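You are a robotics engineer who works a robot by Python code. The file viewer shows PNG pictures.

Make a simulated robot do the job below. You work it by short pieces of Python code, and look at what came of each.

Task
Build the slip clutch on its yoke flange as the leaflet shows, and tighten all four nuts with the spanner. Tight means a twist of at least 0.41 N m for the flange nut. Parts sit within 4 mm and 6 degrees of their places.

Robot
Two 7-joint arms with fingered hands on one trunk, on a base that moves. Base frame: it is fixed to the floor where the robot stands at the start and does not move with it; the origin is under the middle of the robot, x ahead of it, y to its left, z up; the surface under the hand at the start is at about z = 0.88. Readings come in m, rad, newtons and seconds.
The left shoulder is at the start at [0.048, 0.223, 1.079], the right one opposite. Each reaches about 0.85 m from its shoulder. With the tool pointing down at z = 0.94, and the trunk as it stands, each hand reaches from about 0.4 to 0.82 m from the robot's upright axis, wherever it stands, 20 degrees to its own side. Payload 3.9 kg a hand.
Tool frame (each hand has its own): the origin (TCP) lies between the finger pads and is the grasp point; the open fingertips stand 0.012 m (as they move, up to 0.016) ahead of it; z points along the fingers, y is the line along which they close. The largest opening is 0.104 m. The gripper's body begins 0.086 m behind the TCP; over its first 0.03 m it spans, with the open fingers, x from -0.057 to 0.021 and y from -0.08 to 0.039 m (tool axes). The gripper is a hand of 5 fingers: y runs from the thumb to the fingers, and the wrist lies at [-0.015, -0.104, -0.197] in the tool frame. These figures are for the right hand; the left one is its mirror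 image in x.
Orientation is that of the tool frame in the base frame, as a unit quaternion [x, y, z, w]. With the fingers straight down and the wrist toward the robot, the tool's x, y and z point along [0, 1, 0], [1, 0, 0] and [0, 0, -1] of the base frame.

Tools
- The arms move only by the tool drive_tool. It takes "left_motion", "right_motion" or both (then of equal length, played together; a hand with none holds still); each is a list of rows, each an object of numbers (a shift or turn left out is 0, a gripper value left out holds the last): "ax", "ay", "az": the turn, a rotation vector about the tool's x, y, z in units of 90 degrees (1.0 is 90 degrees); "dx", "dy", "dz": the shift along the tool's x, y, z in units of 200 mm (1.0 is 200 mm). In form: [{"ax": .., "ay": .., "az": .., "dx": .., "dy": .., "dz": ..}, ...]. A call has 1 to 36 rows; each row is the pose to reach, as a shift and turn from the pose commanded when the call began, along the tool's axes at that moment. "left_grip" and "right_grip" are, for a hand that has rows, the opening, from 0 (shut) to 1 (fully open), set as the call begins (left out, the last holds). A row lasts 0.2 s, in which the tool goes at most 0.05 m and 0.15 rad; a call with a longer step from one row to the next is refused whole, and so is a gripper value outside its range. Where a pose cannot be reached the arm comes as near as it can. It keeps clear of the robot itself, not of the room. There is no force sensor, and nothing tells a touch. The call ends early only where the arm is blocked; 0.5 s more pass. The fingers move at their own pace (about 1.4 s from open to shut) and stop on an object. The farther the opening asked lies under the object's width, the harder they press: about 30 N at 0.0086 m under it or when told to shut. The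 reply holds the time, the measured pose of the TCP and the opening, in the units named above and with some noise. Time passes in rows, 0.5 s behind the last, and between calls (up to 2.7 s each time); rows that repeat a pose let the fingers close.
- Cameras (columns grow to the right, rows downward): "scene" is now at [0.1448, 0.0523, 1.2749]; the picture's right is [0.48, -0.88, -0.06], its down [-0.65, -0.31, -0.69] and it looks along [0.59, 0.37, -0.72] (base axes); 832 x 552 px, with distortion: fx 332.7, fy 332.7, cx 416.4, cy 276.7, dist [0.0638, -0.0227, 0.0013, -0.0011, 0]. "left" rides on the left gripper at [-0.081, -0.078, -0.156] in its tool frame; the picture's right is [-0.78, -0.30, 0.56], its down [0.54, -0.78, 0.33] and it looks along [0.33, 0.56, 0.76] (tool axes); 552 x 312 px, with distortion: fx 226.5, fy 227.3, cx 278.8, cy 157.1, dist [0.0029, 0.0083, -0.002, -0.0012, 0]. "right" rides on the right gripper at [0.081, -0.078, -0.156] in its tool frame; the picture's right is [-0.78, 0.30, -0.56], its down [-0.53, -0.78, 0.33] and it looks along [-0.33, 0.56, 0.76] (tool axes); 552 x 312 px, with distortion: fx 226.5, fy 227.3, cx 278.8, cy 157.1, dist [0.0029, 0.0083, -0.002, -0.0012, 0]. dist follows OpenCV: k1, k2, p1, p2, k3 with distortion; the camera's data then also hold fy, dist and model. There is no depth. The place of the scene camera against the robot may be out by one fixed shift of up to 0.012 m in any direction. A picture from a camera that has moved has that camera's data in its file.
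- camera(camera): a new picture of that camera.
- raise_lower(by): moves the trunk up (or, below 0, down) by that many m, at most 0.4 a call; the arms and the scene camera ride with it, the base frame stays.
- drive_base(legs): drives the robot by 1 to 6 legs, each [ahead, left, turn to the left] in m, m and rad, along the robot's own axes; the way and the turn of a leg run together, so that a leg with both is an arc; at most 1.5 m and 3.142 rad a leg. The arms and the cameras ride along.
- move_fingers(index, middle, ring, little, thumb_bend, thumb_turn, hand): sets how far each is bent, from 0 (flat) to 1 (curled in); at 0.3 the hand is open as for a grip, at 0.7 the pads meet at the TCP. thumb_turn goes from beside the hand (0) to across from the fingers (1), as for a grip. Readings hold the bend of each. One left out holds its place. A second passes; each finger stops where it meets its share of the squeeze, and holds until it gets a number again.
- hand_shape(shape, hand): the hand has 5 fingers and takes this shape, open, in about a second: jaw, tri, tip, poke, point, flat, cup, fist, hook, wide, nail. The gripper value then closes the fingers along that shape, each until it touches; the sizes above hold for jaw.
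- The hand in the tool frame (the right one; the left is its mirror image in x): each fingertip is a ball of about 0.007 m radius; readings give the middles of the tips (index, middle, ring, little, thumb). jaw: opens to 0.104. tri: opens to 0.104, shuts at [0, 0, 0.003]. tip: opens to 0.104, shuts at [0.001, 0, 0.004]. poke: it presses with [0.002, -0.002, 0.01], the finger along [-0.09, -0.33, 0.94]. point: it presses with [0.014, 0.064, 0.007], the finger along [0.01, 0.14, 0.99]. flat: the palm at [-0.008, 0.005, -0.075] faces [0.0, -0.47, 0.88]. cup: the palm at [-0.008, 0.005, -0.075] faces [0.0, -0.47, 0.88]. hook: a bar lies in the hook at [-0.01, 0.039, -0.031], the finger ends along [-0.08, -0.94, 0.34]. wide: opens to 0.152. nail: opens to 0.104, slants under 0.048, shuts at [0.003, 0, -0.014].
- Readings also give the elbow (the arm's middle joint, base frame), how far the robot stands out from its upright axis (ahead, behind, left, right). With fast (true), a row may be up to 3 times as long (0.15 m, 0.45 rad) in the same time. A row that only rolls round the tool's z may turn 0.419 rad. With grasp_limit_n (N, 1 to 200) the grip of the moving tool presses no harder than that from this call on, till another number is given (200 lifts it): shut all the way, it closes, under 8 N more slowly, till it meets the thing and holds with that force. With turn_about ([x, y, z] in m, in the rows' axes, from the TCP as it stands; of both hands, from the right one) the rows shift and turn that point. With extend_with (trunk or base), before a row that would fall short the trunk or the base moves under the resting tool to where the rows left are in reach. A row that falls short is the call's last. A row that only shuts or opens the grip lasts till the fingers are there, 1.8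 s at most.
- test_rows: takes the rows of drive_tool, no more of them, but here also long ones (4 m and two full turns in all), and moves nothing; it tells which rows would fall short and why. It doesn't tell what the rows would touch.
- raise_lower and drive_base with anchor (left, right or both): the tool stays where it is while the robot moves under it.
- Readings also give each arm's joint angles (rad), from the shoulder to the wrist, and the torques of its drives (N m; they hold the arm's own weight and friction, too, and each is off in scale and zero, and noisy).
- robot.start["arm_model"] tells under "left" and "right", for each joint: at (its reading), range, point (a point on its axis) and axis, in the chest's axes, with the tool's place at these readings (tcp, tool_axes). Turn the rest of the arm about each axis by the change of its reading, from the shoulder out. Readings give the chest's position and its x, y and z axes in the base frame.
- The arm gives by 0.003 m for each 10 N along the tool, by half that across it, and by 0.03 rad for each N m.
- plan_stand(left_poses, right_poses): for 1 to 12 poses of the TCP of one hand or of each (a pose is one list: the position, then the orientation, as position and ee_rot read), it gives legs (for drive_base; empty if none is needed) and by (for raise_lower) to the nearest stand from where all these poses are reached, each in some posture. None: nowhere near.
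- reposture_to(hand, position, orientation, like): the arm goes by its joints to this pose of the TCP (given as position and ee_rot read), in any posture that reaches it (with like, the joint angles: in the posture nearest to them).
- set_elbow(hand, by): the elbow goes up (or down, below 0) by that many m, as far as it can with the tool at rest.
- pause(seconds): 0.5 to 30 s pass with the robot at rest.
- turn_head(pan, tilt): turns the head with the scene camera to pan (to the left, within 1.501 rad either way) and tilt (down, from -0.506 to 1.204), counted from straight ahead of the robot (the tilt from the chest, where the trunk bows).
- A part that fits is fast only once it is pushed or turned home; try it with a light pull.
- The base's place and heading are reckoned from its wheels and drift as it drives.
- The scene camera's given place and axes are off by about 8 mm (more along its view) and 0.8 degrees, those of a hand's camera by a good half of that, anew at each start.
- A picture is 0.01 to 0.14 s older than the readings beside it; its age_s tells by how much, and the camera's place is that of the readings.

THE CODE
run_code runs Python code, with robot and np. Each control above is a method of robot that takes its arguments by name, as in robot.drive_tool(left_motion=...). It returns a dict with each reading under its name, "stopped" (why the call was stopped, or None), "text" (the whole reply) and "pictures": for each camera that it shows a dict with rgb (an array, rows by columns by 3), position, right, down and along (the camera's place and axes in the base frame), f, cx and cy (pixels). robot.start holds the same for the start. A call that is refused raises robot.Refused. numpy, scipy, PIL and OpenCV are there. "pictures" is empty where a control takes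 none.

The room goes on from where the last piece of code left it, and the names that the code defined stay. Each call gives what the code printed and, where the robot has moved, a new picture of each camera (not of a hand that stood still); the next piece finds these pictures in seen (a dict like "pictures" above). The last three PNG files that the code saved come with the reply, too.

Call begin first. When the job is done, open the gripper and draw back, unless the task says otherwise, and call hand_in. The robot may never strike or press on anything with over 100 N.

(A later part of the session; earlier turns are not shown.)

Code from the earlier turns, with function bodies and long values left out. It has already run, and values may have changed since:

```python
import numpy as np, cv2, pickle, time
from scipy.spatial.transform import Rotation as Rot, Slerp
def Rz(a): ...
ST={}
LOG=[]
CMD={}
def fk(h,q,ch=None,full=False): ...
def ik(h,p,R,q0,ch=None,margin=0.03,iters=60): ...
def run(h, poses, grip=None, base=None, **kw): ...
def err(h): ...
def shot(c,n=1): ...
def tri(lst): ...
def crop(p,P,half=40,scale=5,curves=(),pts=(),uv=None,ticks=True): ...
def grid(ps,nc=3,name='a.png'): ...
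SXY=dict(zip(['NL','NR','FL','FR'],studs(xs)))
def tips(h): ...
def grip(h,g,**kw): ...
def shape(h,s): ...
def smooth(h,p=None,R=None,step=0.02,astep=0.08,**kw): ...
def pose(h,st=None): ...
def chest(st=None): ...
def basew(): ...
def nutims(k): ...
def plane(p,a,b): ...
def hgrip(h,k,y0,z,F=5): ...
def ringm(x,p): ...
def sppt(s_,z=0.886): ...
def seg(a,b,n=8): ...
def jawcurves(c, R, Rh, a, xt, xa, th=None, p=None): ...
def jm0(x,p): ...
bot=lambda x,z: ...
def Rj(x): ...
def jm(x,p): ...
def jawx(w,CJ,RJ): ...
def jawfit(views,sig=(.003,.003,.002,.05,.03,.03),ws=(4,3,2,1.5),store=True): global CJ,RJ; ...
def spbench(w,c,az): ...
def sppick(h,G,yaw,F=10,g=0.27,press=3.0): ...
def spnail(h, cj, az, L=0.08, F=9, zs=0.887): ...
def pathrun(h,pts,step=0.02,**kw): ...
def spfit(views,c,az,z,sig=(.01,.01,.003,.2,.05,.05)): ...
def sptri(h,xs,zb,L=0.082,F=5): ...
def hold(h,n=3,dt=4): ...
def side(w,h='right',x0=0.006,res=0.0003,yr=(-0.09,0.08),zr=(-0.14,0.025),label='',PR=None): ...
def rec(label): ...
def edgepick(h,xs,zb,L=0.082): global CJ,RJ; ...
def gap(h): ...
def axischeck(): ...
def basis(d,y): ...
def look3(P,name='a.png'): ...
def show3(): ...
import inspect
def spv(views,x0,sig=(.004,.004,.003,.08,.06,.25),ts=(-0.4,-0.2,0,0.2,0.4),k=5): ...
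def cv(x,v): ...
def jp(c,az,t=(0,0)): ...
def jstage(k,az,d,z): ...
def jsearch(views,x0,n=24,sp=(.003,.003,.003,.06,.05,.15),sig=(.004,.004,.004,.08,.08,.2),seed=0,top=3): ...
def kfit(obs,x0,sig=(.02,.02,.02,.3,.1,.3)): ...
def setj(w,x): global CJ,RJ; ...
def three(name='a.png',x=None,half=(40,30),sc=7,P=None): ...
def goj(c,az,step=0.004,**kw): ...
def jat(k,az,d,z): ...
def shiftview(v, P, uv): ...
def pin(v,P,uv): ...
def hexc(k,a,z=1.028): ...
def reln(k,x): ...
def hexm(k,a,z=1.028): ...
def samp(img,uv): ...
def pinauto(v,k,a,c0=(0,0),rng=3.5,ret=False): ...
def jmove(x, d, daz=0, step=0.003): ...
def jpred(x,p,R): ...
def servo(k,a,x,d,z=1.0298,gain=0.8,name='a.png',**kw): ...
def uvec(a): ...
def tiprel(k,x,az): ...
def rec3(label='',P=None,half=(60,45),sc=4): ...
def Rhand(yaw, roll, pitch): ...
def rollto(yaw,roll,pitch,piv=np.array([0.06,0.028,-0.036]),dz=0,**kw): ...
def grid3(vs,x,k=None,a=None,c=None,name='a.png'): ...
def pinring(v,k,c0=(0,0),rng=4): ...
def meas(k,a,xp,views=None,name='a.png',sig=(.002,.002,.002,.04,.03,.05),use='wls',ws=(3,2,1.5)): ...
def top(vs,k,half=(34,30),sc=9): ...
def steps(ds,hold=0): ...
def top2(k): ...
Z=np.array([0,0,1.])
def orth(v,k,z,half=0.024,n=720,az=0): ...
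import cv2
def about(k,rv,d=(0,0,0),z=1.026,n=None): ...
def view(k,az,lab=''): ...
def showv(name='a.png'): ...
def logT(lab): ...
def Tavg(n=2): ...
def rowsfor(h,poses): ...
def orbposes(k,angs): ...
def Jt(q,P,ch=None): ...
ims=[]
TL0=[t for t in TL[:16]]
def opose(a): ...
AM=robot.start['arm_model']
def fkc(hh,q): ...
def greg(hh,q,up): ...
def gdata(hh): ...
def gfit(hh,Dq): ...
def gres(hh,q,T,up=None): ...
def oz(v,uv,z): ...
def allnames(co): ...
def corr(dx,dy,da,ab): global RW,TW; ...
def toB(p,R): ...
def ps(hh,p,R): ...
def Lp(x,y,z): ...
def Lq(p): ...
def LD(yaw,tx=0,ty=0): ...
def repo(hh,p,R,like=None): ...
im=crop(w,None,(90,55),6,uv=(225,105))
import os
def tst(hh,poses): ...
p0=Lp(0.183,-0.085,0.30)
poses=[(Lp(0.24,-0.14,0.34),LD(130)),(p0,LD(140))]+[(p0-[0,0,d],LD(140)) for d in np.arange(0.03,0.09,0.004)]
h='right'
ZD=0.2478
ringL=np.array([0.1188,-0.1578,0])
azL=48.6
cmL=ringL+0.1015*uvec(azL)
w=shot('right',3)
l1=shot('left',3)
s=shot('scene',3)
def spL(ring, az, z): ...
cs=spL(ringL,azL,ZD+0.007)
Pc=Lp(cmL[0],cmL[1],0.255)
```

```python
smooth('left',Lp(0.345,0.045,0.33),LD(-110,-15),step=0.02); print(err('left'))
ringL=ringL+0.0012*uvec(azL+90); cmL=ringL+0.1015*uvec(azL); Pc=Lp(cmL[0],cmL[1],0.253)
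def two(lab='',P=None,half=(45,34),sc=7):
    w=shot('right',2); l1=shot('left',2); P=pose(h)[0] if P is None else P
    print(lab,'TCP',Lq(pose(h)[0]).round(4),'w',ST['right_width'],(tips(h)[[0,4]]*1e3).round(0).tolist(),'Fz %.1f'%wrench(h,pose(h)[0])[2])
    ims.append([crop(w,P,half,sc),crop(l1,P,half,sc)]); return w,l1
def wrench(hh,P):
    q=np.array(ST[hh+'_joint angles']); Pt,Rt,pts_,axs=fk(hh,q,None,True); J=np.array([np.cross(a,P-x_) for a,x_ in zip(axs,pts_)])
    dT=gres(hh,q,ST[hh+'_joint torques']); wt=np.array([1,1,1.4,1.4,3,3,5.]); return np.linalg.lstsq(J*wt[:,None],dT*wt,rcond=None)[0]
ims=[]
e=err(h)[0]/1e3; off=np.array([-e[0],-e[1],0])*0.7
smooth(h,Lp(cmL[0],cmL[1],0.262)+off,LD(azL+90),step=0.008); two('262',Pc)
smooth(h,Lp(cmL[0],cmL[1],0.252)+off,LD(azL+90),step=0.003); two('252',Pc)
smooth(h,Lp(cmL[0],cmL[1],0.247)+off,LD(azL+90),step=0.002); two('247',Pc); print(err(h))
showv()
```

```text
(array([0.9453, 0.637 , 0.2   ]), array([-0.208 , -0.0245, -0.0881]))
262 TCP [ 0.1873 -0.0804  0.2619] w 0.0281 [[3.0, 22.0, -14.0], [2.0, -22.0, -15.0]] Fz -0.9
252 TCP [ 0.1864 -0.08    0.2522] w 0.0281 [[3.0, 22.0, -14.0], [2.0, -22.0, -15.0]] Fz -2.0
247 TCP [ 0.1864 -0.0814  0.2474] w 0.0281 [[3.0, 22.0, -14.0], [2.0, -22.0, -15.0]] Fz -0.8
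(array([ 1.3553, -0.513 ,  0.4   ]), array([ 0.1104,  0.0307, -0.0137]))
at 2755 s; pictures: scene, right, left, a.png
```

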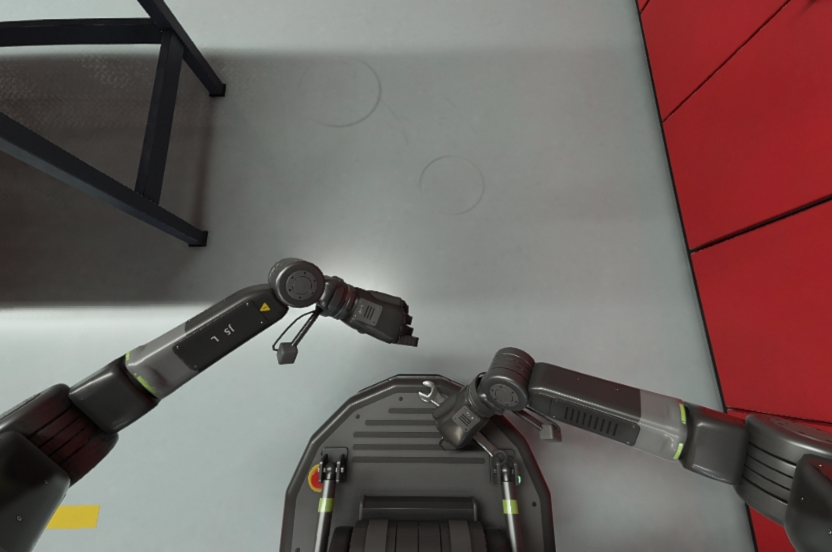

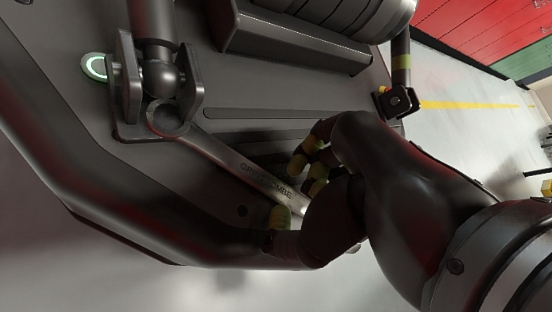

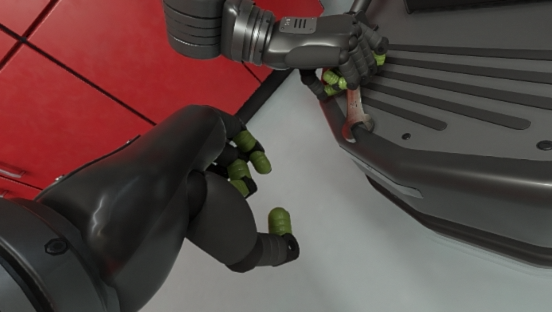

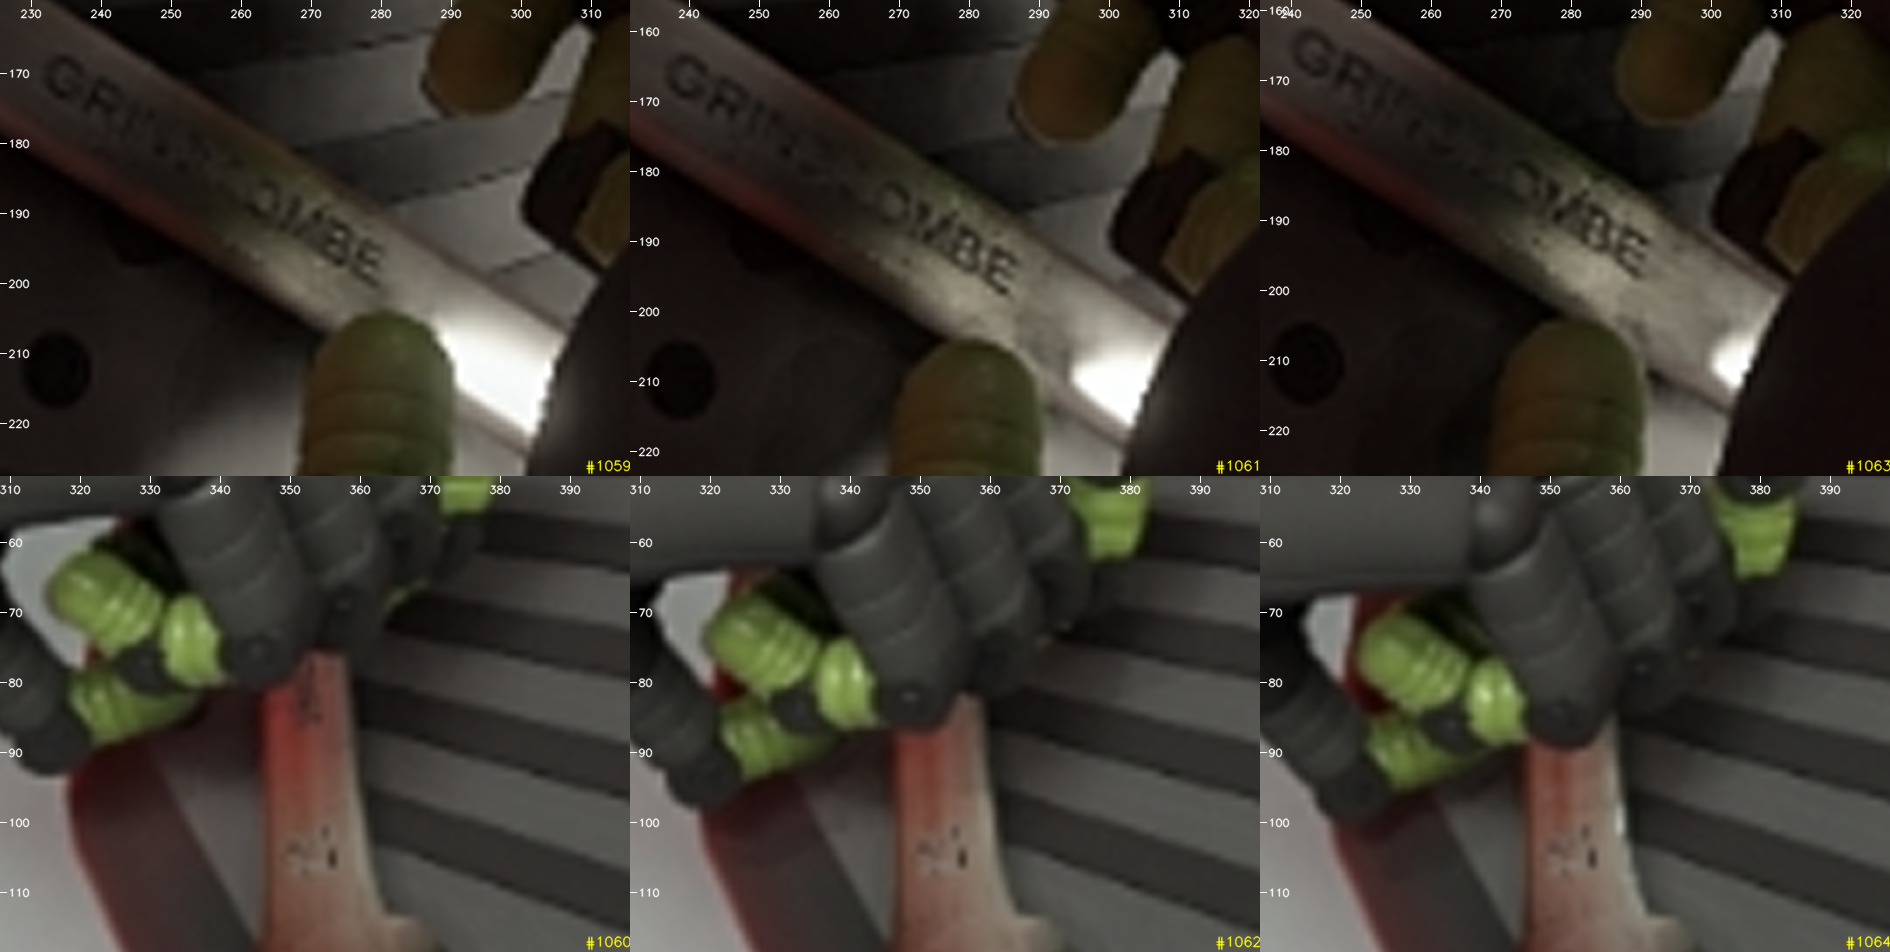

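```python
pc,Rc=CMD[h]
import re
def limit(R,p=None,n=20,st=0.0005):
    p=pc if p is None else p
    poses=[(p+[0,0,0.004],R)]+[(p-[0,0,st*i],R) for i in range(n)]
    t=tst(h,poses); m=re.search(r'short: row (\d+)',t)
    return (round(poses[int(m.group(1))-2][0][2],4) if m else 'all'),t[:0]
for tx,ty in ((0,0),(8,0),(-8,0),(0,15),(0,-15),(0,30),(0,-30)):
    R=LD(azL+90,tx,ty); z,_=limit(R); T=tips(h)[[0,4]]@R.T
    print(tx,ty,z,None if z=='all' else (z+T[:,2]-0.007).round(4))
```

```text
0 0 0.243 [0.2497 0.251 ]
8 0 0.246 [0.2496 0.2569]
-8 0 0.2455 [0.2551 0.2503]
0 15 0.2425 [0.2495 0.2506]
0 -15 0.2445 [0.2499 0.2514]
0 30 0.244 [0.2504 0.2511]
0 -30 0.247 [0.2503 0.2519]
at 2755 s; pictures: scene
```

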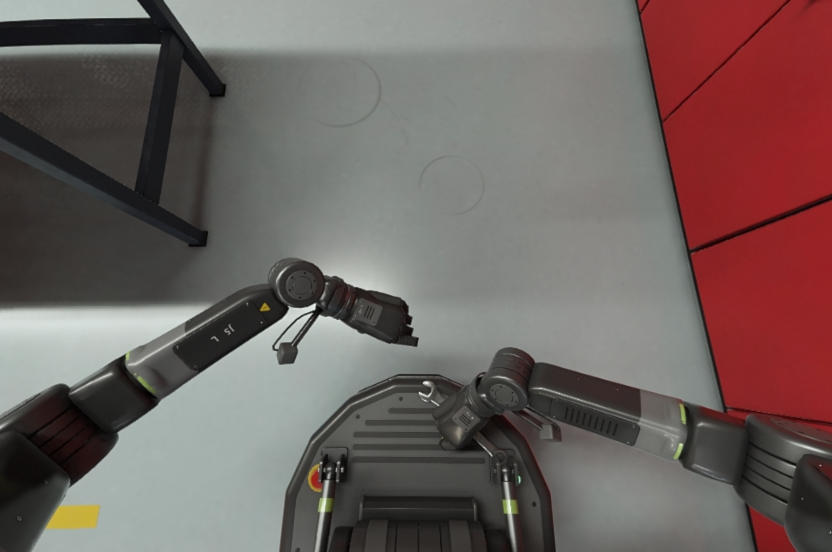

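```python
ims=[]
smooth(h,[pc[0],pc[1],0.2438],Rc,step=0.0015); two('down',Pc)
grip(h,0.0,hold=5,grasp_limit_n=6); two('6N',Pc)
grip(h,0.0,hold=1,grasp_limit_n=10); 
steps([0.005*Z]); two('up5',Pc)
showv()
```

```text
down TCP [ 0.1867 -0.0805  0.2454] w 0.0281 [[3.0, 22.0, -14.0], [2.0, -22.0, -15.0]] Fz -0.4
6N TCP [ 0.1867 -0.0807  0.2454] w 0.0119 [[3.0, 13.0, -13.0], [4.0, -17.0, -15.0]] Fz -0.1
up5 TCP [ 0.1857 -0.0812  0.2501] w 0.0106 [[4.0, 13.0, -13.0], [3.0, -17.0, -15.0]] Fz 1.9
at 2760 s; pictures: scene, right, a.png
```

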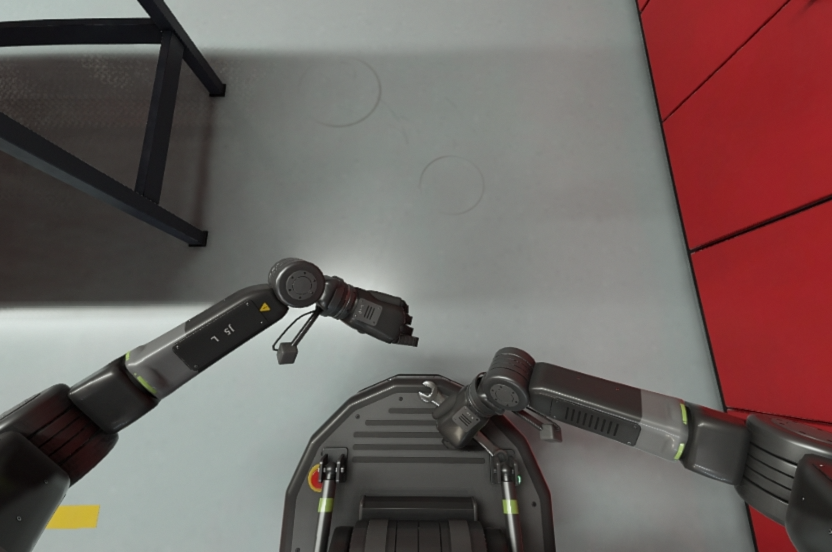

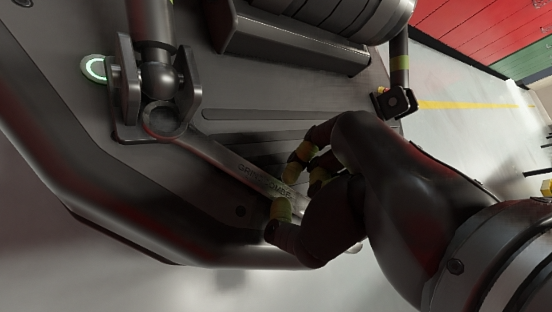

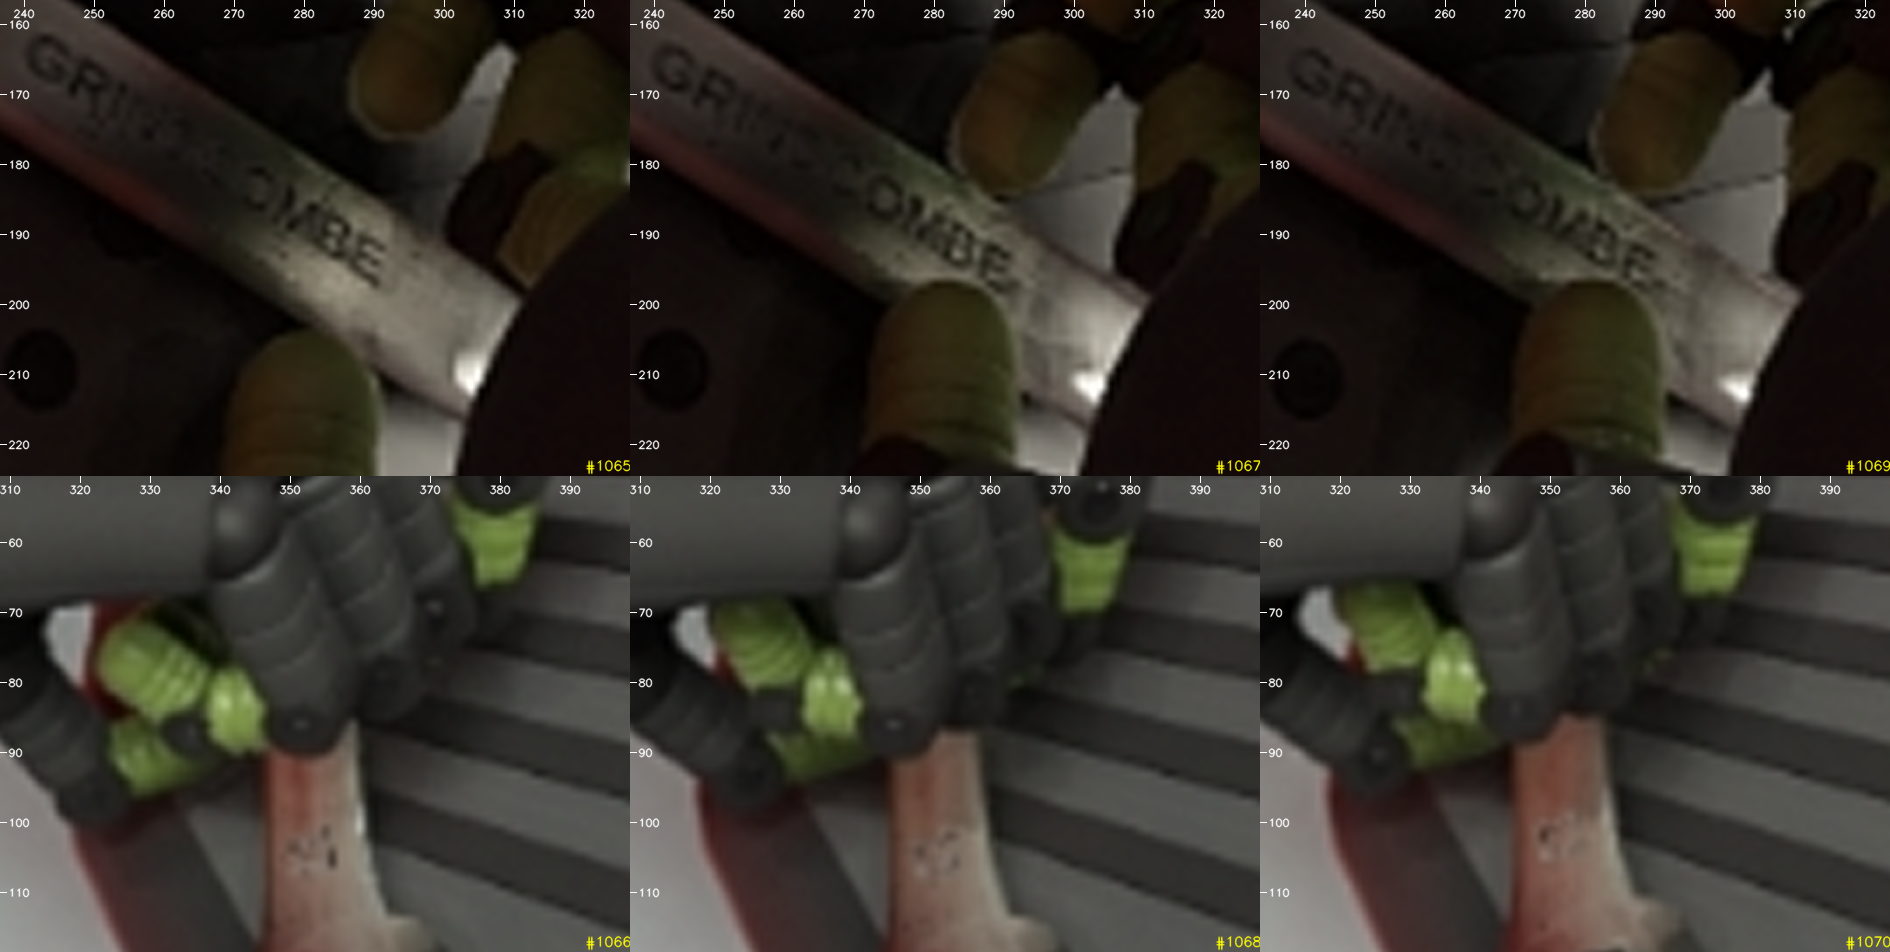

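```python
ims=[]
pc,Rc=CMD[h]
p1=pc+(Lp(0.010,0.014,0)-Lp(0,0,0))
p2=Lp(0.190,-0.035,pc[2]); p3=Lp(0.190,-0.005,pc[2])
pathrun(h,[(p1,Rc),(p2,LD(115)),(p3,LD(80))]) if False else None
pts_=[(p1,Rc)]+[(p1+(p2-p1)*t,LD(azL+90+(115-azL-90)*t)) for t in (0.25,0.5,0.75,1)]+[(p2+(p3-p2)*t,LD(115-35*t)) for t in (0.2,0.4,0.6,0.8,1)]
pts_+=[(p3-[0,0,0.002],LD(80)),(p3-[0,0,0.004],LD(80))]
run(h,pts_); w,l1=two('moved',half=(80,60),sc=4)
showv()
```

```text
moved TCP [ 0.1916 -0.0052  0.2473] w 0.0106 [[4.0, 11.0, -12.0], [3.0, -17.0, -15.0]] Fz -1.1
at 2763 s; pictures: scene, right, a.png
```

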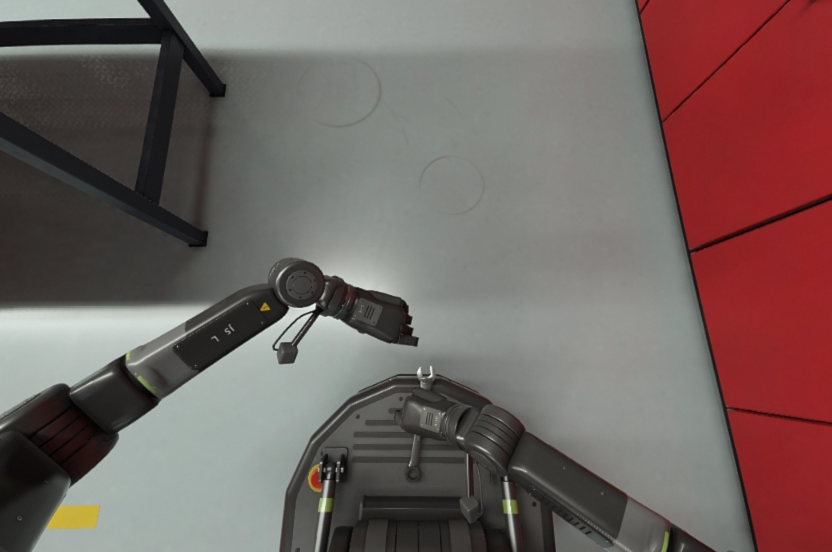

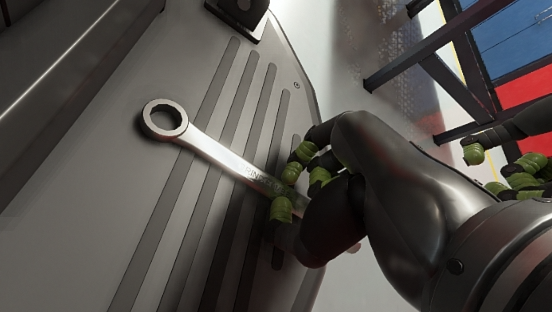

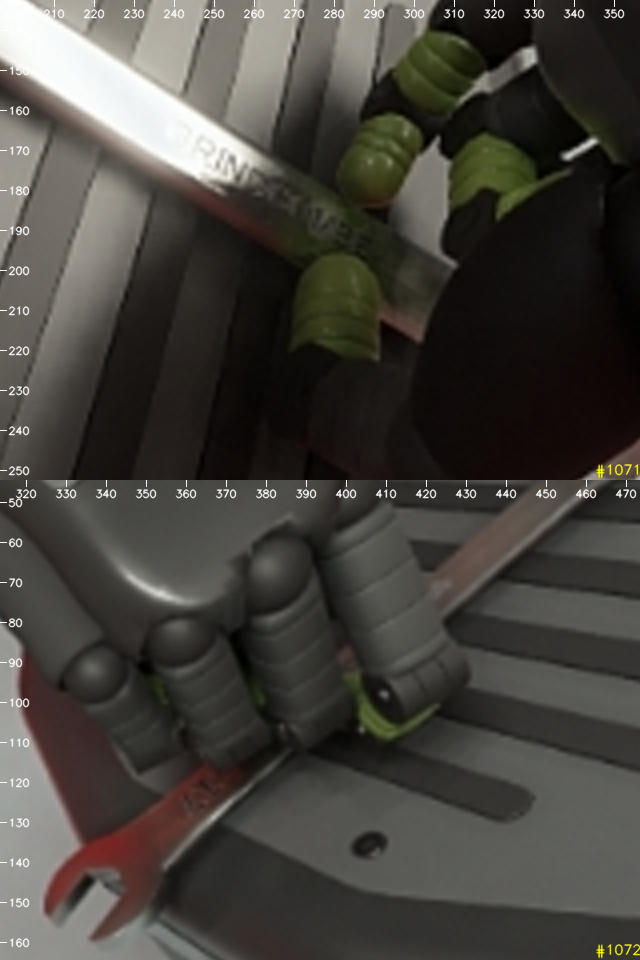

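```python
grip(h,0.27,hold=2); steps([0.01*Z]); 
print(AM['right']['range'],AM['left']['range'])
# twist about the nut from the full wrench
up0=[v for v in LOG if v['id']==990][0]['st']; ch0=up0
for lab,T,q,(p,R) in TL0:
    ax,pt,Rs,tcp=fkc('right',q); Rt=Rs[-1]@np.array(AM['right']['tool_axes']).T
    Rwc=R@Rt.T; ax=ax@Rwc.T; pt=(pt-tcp)@Rwc.T+p
    dT=gres('right',q,T,np.array(up0['chest axes'])[:,2]); sg=np.array([.4,.4,.25,.25,.08,.1,.04])
    Pc=p+R@np.array([-0.015,0.02,-0.045]); r=np.r_[Pc[:2]-SXY['NR'],0]
    J=np.c_[np.array([np.cross(a,Pc-x_) for a,x_ in zip(ax,pt)]),ax]
    Aw=np.r_[J/sg[:,None],np.diag([0.1,0.1,0.1,1/0.05,1/0.05,1/0.15])]; xw=np.linalg.lstsq(Aw,np.r_[dT/sg,np.zeros(6)],rcond=None)[0]
    print(lab,'F',xw[:3].round(1),'Mz %.2f'%xw[5],'twist %.2f'%-(np.cross(r,xw[:3])[2]+xw[5]),'Rwc',np.round(Rwc[2,2],3))
```

```text
[[-1.15192, 2.96706], [-0.40143, 2.56563], [-2.56563, 2.56563], [0.03491, 2.51327], [-2.86234, 2.86234], [-2.00713, 2.00713], [-3.00197, 3.00197]] [[-1.15192, 2.96706], [-0.40143, 2.56563], [-2.56563, 2.56563], [0.03491, 2.51327], [-2.86234, 2.86234], [-2.00713, 2.00713], [-3.00197, 3.00197]]
0 F [-0.8 -0.5  0.8] Mz 0.02 twist 0.05 Rwc 1.0
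-4 F [-3.5 -0.6  0.6] Mz 0.09 twist 0.18 Rwc 1.0
-8 F [-2.2 -0.2  0.8] Mz -0.06 twist 0.23 Rwc 1.0
-12 F [-2.9 -0.6  0.7] Mz 0.07 twist 0.16 Rwc 1.0
-17 F [-3.6 -0.5  1. ] Mz 0.05 twist 0.23 Rwc 1.0
-22 F [-3.2  0.9  0.7] Mz 0.02 twist 0.23 Rwc 1.0
-27 F [-3.7  0.7  0.6] Mz 0.03 twist 0.26 Rwc 1.0
-32 F [-3.3  1.5  1.5] Mz -0.06 twist 0.33 Rwc 1.0
-39 F [-3.1  2.2  0.7] Mz 0.01 twist 0.27 Rwc 1.0
-46 F [-3.2  2.1  1.6] Mz -0.04 twist 0.34 Rwc 1.0
-53 F [-4.3  2.9  1.7] Mz -0.01 twist 0.42 Rwc 1.0
-60 F [-4.4  3.3  2. ] Mz -0.05 twist 0.47 Rwc 1.0
-69 F [-2.2  3.6  1.9] Mz -0.08 twist 0.41 Rwc 1.0
-78 F [-4.   3.4  1.2] Mz -0.10 twist 0.49 Rwc 1.0
-87 F [-2.3  5.1  1.7] Mz -0.13 twist 0.56 Rwc 1.0
-96 F [-0.4  3.4  1.8] Mz -0.05 twist 0.31 Rwc 1.0
at 2766 s; pictures: scene, right
```

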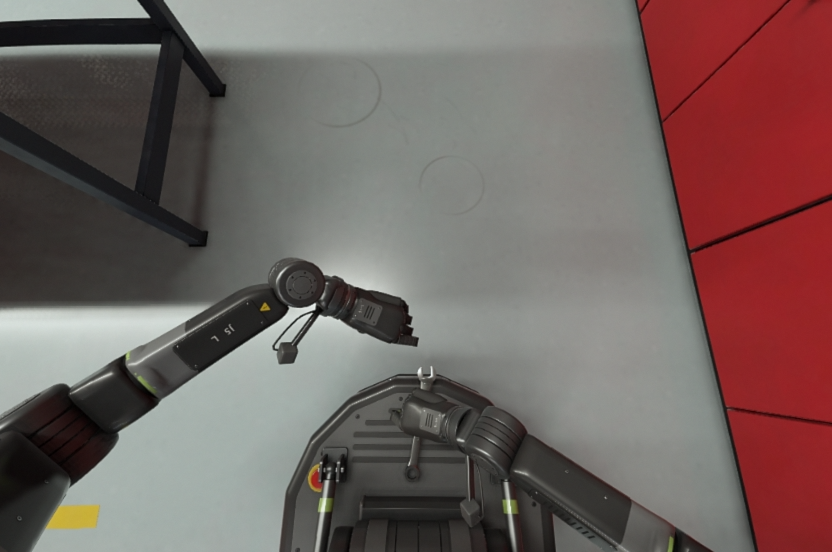

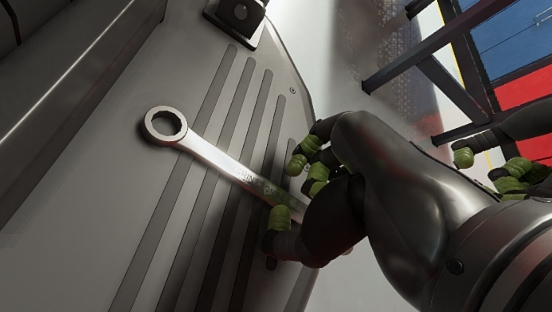

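```python
def F1(psi,pitch=0,roll=0):
    # tool y down, tool z horizontal at azimuth psi; pitch about tool z (handle slope), roll about tool x (fingers down +)
    z=uvec(psi); y=-Z; R=np.c_[np.cross(y,z),y,z]
    return R@Rot.from_rotvec([0,0,np.radians(pitch)]).as_matrix()@Rot.from_rotvec([-np.radians(roll),0,0]).as_matrix()
def LF(psi,**k): return F1(psi+np.degrees(basew()[2]),**k)
shape('left','tri'); grip('left',0.45,grasp_limit_n=30); print((tips('left')*1e3).round(0).tolist())
def iks(hh,p,R,n=40,seed=0):
    rg=np.random.default_rng(seed); lo,hi=np.array(AM[hh]['range']).T; out=[]
    for i in range(n):
        r=ik(hh,p,R,rg.uniform(lo,hi))
        if r is None: continue
        q=r[0] if isinstance(r,tuple) else r
        if isinstance(r,tuple) and not r[1]: continue
        out.append(np.array(q))
    return out
r=ik('left',Lp(0.15,0.03,0.33),LF(-125),np.array(ST['left_joint angles'])); print(r)
for az,cx in ((-45,0.16),(-35,0.17),(-25,0.18)):
    cm_=np.array([cx,0.0,0.33]); g_=cm_-0.035*uvec(az)
    print(az,'R',ps('right',Lp(*cm_),LD(az+90)),'| L',ps('left',Lp(*g_),LF(az-90)))
```

```text
[[-9.0, 30.0, 4.0], [9.0, 30.0, 4.0], [25.0, -7.0, -55.0], [36.0, -8.0, -63.0], [-0.0, -31.0, 3.0]]
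(array([ 0.1288, -0.3714,  0.8188,  1.3882, -2.8323,  1.9029,  2.972 ]), np.float64(0.1446153189992941))
-45 R legs: [] by: 0.0 | L legs: [] by: 0.0
-35 R legs: [] by: 0.0 | L legs: [] by: 0.0
-25 R legs: [] by: 0.0 | L legs: [] by: 0.0
at 2769 s; pictures: scene, left
```

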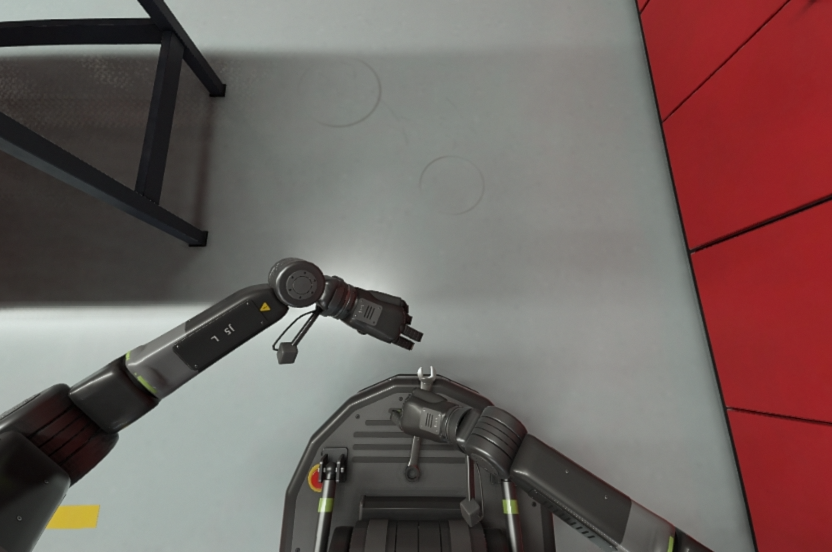

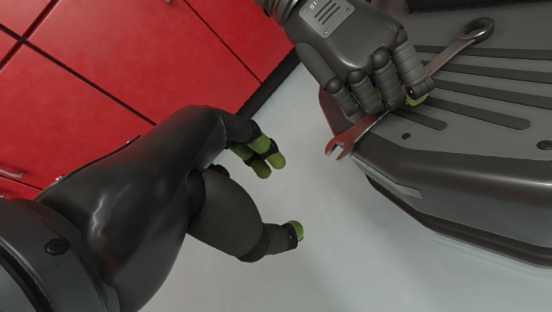

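```python
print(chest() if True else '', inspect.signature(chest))
def iks(hh,p,R,n=60,seed=0,ch=None):
    rg=np.random.default_rng(seed); lo,hi=np.array(AM[hh]['range']).T; out=[]
    for i in range(n):
        q,e=ik(hh,p,R,rg.uniform(lo,hi),ch)
        if e<2e-3: out.append((np.min(np.minimum(q-lo,hi-q)),q))
    out.sort(key=lambda a:-a[0]); return out
def elb(hh,q,ch=None): return fk(hh,q,ch,True)[2][3]
az=-40; cm_=np.array([0.165,0.0,0.335]); g_=cm_-0.035*uvec(az)
S=iks('left',Lp(*g_),LF(az-90))
for m,q in S[:25]: print(round(m,2),q.round(2),'elbow',Lq(elb('left',q)).round(2))
```

```text
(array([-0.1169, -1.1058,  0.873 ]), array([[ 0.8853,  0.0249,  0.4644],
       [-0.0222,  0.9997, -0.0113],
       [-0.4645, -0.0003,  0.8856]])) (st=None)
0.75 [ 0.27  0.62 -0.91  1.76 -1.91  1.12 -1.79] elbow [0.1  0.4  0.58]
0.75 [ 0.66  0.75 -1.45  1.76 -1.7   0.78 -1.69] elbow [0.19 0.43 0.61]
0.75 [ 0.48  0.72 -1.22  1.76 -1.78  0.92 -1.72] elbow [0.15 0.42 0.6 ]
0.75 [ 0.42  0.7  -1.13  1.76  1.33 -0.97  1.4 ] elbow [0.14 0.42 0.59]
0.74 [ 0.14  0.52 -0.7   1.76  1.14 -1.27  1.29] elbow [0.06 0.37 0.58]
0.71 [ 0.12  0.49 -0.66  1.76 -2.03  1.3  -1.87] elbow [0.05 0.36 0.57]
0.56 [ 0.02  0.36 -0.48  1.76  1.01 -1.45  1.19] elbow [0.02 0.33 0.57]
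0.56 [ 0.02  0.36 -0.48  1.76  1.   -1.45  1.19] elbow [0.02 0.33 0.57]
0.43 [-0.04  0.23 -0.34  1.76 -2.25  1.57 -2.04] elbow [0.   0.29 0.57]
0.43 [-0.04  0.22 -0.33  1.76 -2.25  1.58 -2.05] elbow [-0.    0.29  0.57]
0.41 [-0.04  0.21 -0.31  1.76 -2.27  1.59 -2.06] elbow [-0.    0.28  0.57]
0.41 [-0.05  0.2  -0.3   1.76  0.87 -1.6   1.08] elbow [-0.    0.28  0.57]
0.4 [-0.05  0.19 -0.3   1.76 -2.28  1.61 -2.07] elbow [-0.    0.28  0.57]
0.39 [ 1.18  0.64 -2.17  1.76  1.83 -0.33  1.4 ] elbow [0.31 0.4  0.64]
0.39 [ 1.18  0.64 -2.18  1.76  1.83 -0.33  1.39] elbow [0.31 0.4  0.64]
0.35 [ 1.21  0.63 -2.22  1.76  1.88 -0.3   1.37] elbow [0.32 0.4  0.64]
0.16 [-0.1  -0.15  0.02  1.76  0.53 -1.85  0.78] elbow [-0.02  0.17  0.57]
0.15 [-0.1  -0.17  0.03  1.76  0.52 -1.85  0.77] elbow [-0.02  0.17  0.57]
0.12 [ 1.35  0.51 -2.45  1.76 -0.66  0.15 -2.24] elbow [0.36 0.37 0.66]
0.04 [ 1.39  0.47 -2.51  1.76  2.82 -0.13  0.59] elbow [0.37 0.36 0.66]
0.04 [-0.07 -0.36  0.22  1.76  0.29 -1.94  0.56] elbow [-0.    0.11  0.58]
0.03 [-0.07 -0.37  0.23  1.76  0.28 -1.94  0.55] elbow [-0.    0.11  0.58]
at 2769 s; pictures: none, as the robot has not moved
```

```python
def chup(u,v,z=1.2,hd=0):
    return (np.array([u,v,0])+Rz(hd)@np.array([-0.0215,0,z]),Rz(hd)@Rot.from_rotvec([0,0.0254,0]).as_matrix())
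def margin(hh,q): lo,hi=np.array(AM[hh]['range']).T; return np.min(np.minimum(q-lo,hi-q))
def follow(hh,q,seq):
    out=[]
    for p,R,ch in seq:
        q,e=ik(hh,p,R,q,ch); out.append((round(margin(hh,q),2),round(e,3),q.copy()))
    return out
def Fnut(hh,k,th,d=0.115,z=1.0245):
    psi=th+90 if hh=='left' else th-90
    return np.r_[SXY[k],z]+d*uvec(th),F1(psi)
for base in ((-0.05,-0.25),(0.0,-0.15),(-0.1,-0.1),(0.05,-0.35)):
    ch=chup(*base); print('base',base)
    for k,th0,th1 in (('NR',-60,-170),('FR',-35,-140)):
        S=iks('left',*Fnut('left',k,(th0+th1)/2),n=14,ch=ch)
        fams={}
        for m,q in S: fams.setdefault(np.sign(q[5]),q)
        for sgn,q in fams.items():
            a=follow('left',q,[(*Fnut('left',k,t),ch) for t in np.linspace((th0+th1)/2,th0,7)]); b_=follow('left',q,[(*Fnut('left',k,t),ch) for t in np.linspace((th0+th1)/2,th1,7)])
            print(' ',k,q.round(2),'elb',elb('left',q,ch).round(2),'to start',[(x[0] if x[1]<0.002 else 'X') for x in a[::2]],'to end',[(x[0] if x[1]<0.002 else 'X') for x in b_[::2]])
```

```text
base (-0.05, -0.25)
  NR [ 0.63  0.8  -0.62  2.12 -2.46  1.15  0.48] elb [0.12 0.2  1.02] to start [np.float64(0.39), np.float64(0.03), np.float64(0.06), np.float64(0.04)] to end [np.float64(0.39), np.float64(0.44), np.float64(0.62), np.float64(0.67)]
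  NR [ 2.14  0.81 -2.52  2.12  0.29 -0.54 -1.38] elb [0.18 0.2  1.31] to start [np.float64(0.05), np.float64(0.17), np.float64(0.24), np.float64(0.29)] to end [np.float64(0.05), np.float64(0.03), 'X', np.float64(0.18)]
  FR [ 1.87  0.38 -2.25  1.44 -2.35  0.77  1.68] elb [0.27 0.08 1.27] to start [np.float64(0.32), np.float64(0.35), np.float64(0.24), 'X'] to end [np.float64(0.32), np.float64(0.26), np.float64(0.09), 'X']
  FR [ 0.76 -0.13 -0.11  1.44 -0.19 -1.27 -2.97] elb [ 0.2  -0.07  0.97] to start [np.float64(0.03), np.float64(0.18), np.float64(0.14), 'X'] to end [np.float64(0.03), np.float64(0.03), np.float64(0.03), np.float64(0.05)]
base (0.0, -0.15)
  NR [ 1.19  0.77 -1.39  2.26 -2.68  1.2   1.13] elb [0.25 0.29 1.1 ] to start [np.float64(0.18), np.float64(0.07), np.float64(0.03), np.float64(0.03)] to end [np.float64(0.18), np.float64(0.21), np.float64(0.32), np.float64(0.55)]
  NR [ 0.37  0.15 -0.41  2.26  0.23 -1.58 -2.97] elb [0.15 0.11 0.9 ] to start [np.float64(0.03), np.float64(0.25), np.float64(0.23), np.float64(0.11)] to end [np.float64(0.03), np.float64(0.03), 'X', 'X']
  FR [ 1.89  0.18 -2.23  1.54 -2.33  0.96  1.86] elb [0.33 0.11 1.28] to start [np.float64(0.34), np.float64(0.37), np.float64(0.16), 'X'] to end [np.float64(0.34), np.float64(0.29), np.float64(0.16), np.float64(0.06)]
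  FR [ 0.64 -0.37 -0.19  1.54 -0.46 -1.31 -2.91] elb [ 0.21 -0.05  0.96] to start [np.float64(0.03), np.float64(0.03), np.float64(0.03), 'X'] to end [np.float64(0.03), np.float64(0.04), np.float64(0.03), np.float64(0.03)]
base (-0.1, -0.1)
  NR [ 1.83  0.45 -2.1   1.85 -2.56  0.76  1.59] elb [0.22 0.25 1.26] to start [np.float64(0.3), np.float64(0.41), np.float64(0.43), np.float64(0.18)] to end [np.float64(0.3), np.float64(0.29), np.float64(0.03), 'X']
  NR [ 0.61  0.04 -0.47  1.85  0.22 -1.41 -2.97] elb [0.11 0.13 0.94] to start [np.float64(0.03), np.float64(0.27), np.float64(0.12), np.float64(0.03)] to end [np.float64(0.03), np.float64(0.03), np.float64(0.03), np.float64(0.03)]
  FR [ 1.72 -0.09 -2.2   0.84 -2.03  0.77  1.44] elb [0.24 0.08 1.23] to start [np.float64(0.31), 'X', 'X', 'X'] to end [np.float64(0.31), np.float64(0.32), np.float64(0.23), np.float64(0.03)]
  FR [ 1.83 -0.2  -2.53  0.85  1.39 -0.61 -1.62] elb [0.23 0.05 1.26] to start [np.float64(0.03), 'X', 'X', 'X'] to end [np.float64(0.03), np.float64(0.03), np.float64(0.09), np.float64(0.08)]
base (0.05, -0.35)
  NR [ 0.15  0.2   0.4   2.38 -2.38  1.73 -0.34] elb [ 0.13 -0.05  0.89] to start [np.float64(0.13), np.float64(0.03), np.float64(0.03), np.float64(0.04)] to end [np.float64(0.13), np.float64(0.18), np.float64(0.04), np.float64(0.03)]
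  NR [-0.07  0.9   0.14  2.38  0.94 -1.13 -2.97] elb [0.07 0.13 1.  ] to start [np.float64(0.03), np.float64(0.13), np.float64(0.27), np.float64(0.21)] to end [np.float64(0.03), 'X', 'X', np.float64(0.18)]
  FR [ 1.89  0.85 -2.19  1.92 -2.59  0.9   1.65] elb [0.29 0.11 1.26] to start [np.float64(0.28), np.float64(0.41), np.float64(0.48), np.float64(0.51)] to end [np.float64(0.28), np.float64(0.26), np.float64(0.03), np.float64(0.37)]
  FR [ 0.51  0.17 -0.09  1.92  0.08 -1.47 -2.97] elb [ 0.24 -0.08  0.92] to start [np.float64(0.03), np.float64(0.28), np.float64(0.36), np.float64(0.31)] to end [np.float64(0.03), np.float64(0.03), np.float64(0.03), 'X']
at 2769 s; pictures: none, as the robot has not moved
```

```python
azH=-38; cmH=np.array([0.168,0.0,0.337]); gH=cmH-0.036*uvec(azH); psiH=azH-90
grip('left',0.42)
smooth('left',Lp(0.40,0.17,0.42),LD(-110,-15),step=0.03)
S=iks('left',Lp(0.33,0.17,0.42),LF(psiH),n=25); qA=[q for m,q in S if q[4]<0 and q[5]>0][0]; print(qA.round(2))
repo('left',Lp(0.33,0.17,0.42),LF(psiH),like=qA)
smooth('left',Lp(*(gH-0.075*uvec(psiH)+[0,0,0.005])),LF(psiH),step=0.025); print(err('left'),np.round(ST['left_joint angles'],2))
pc,Rc=CMD[h]; print(Lq(pc))
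poses=[(Lp(0.19,-0.005,0.2445),LD(80)),(Lp(0.19,-0.005,0.252),LD(80)),(Lp(*cmH[:2],0.252),LD(azH+90)),(Lp(*cmH[:2],0.2445),LD(azH+90)),(Lp(*cmH[:2],0.29),LD(azH+90)),(Lp(*cmH[:2],0.33),LD(azH+90))]
print(tst(h,poses))
w=shot('right',3); l1=shot('left',3); s=shot('scene',3)
```

```text
[ 1.14  1.03 -1.47  1.64 -1.09  1.13 -2.04]
left [ 1.1   1.03 -1.41  1.65 -1.12  1.15 -2.02] [0.33  0.171 0.42 ]
(array([ 0.2189, -1.3322,  0.7   ]), array([0.1132, 0.2151, 0.0667])) [ 0.84  0.88 -1.58  1.75 -1.41  0.74 -1.88]
[ 0.192  -0.004   0.2562]
every row is in reach
right fingertips at the last pose, as now bent (base frame): [[0.256, -1.057, 0.343], [0.257, -1.085, 0.378], [0.27, -1.094, 0.385], [0.281, -1.099, 0.392], [0.24, -1.097, 0.345]]
at 2780 s; pictures: scene, left
```

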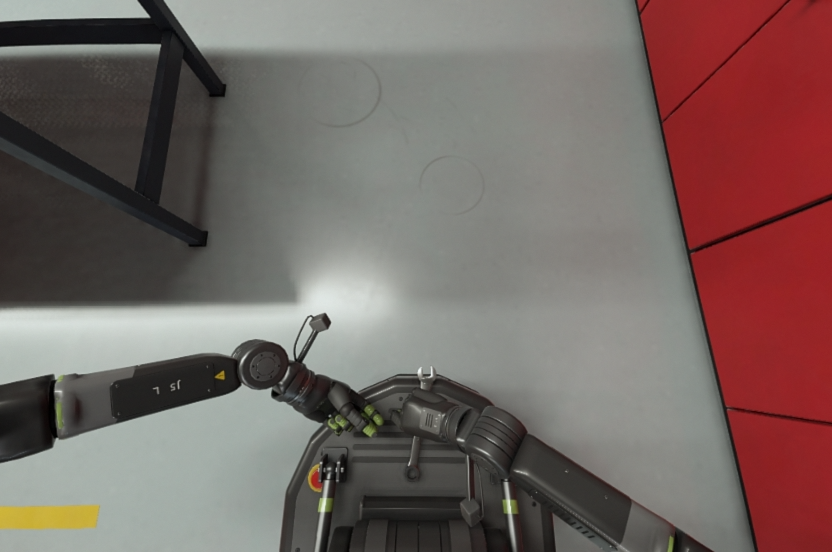

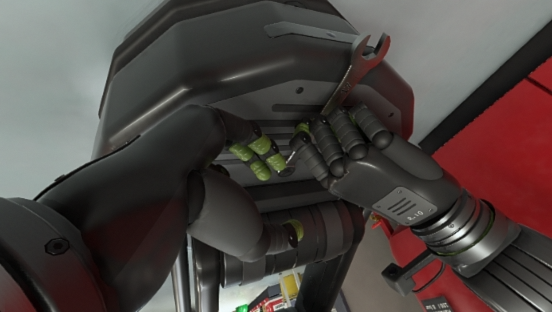

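```python
ims=[]
def pinchdown():
    pc,Rc=CMD[h]; smooth(h,[pc[0],pc[1],0.2438],Rc,step=0.003)
    grip(h,0.0,hold=3,grasp_limit_n=6); grip(h,0.0,grasp_limit_n=10); print('pinch t',ST['t'],ST['right_width'],pose(h)[0][2])
pinchdown(); pc,Rc=CMD[h]; pH=Lp(*cmH[:2],0.252)
seq=[(pc+[0,0,0.004],Rc),(pc+[0,0,0.008],Rc)]+[(pc+[0,0,0.008]+(pH-pc-[0,0,0.008])*t,LD(80+(azH+90-80)*t)) for t in (0.2,0.45,0.7,0.9,1)]
seq+=[(pH+[0,0,d],LD(azH+90)) for d in (0.008,0.02,0.031,0.036)]
run(h,seq); w=shot('right',1); l1=shot('left',1); s=shot('scene',1); print(ST['t'],ST['right_width'],(tips(h)[[0,4]]*1e3).round(0).tolist(),wrench(h,pose(h)[0]).round(1)); pUp=pose(h)
run(h,[(pH+[0,0,d],LD(azH+90)) for d in (0.028,0.015,0.005,-0.002,-0.006)]); print(ST['t'],ST['right_width'])
grip(h,0.27,hold=2); w2=shot('right',2); l2=shot('left',2); s2=shot('scene',2)
grid([cv2.resize(v['rgb'],(828,468),interpolation=cv2.INTER_CUBIC) for v in (w,l1,w2,l2)],2,'z4.png')
```

```text
pinch t 2784.1 0.0105 0.2468
2786.7 0.0105 [[4.0, 13.0, -13.0], [3.0, -16.0, -14.0]] [ 0.9  0.9 -0.9]
2788.0 0.0105
at 2790 s; pictures: scene, right, left, z4.png
```

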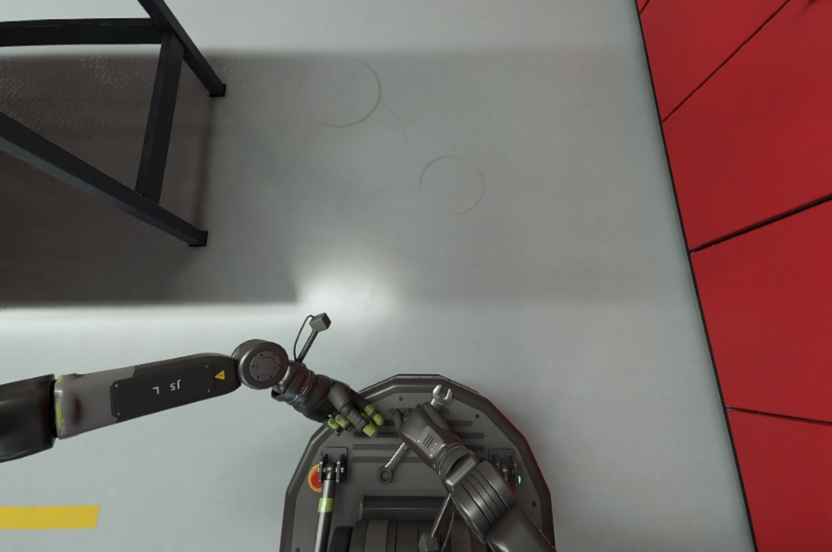

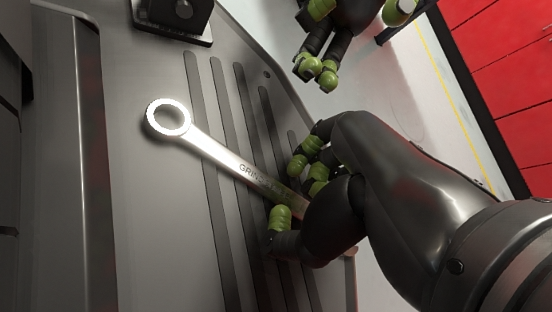

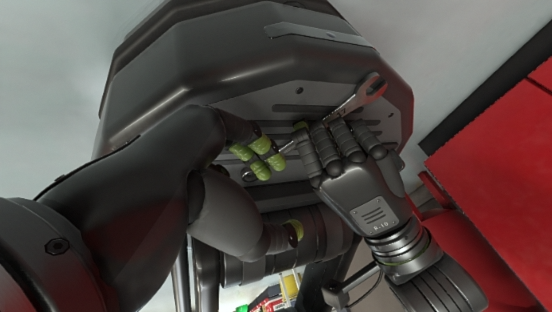

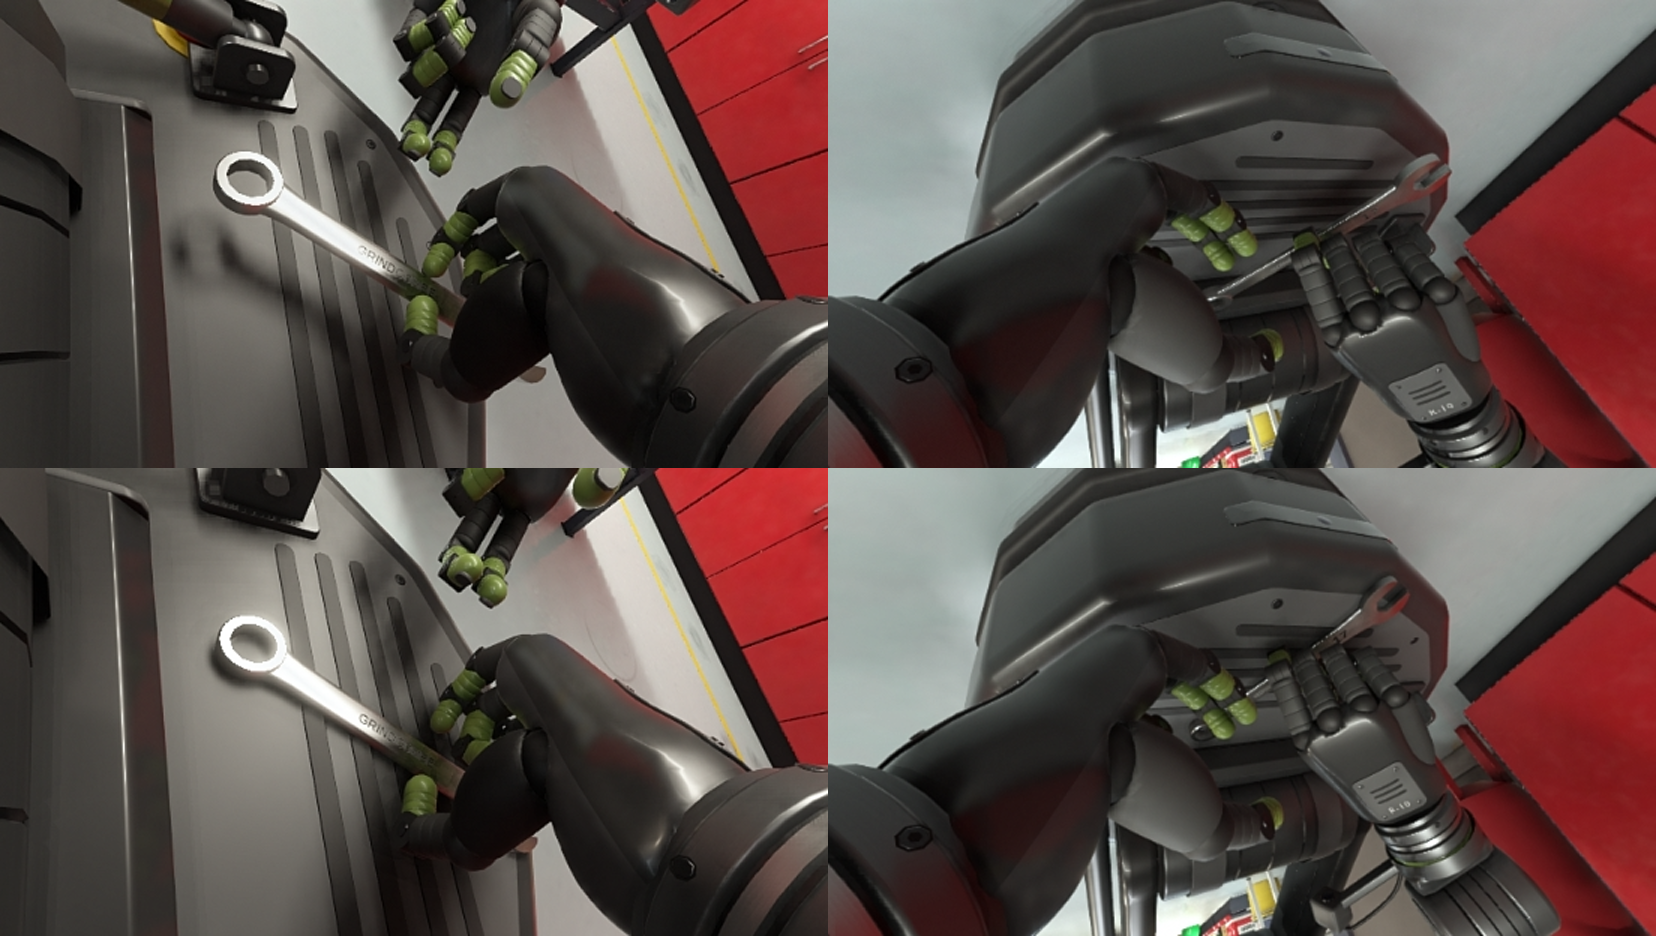

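```python
def spT(pR,xr=0.0975,y=-0.002,zt=-0.0075):
    p,R=pR; return p+R@np.array([xr,y,zt]),p+R@np.array([xr-0.1835,y+0.003,zt])
rg_,hd_=spT(pUp)
grid([crop(w,rg_,(30,24),9,pts=[rg_]),crop(s,rg_,(30,24),9,pts=[rg_]),crop(l1,rg_,(30,24),9,pts=[rg_]),crop(w,pUp[0],(30,24),9,pts=[pUp[0]]),crop(s,hd_,(30,24),9,pts=[hd_]),crop(l1,hd_,(30,24),9,pts=[hd_])],3,'z5.png')
```

```text
at 2790 s; pictures: z5.png
```

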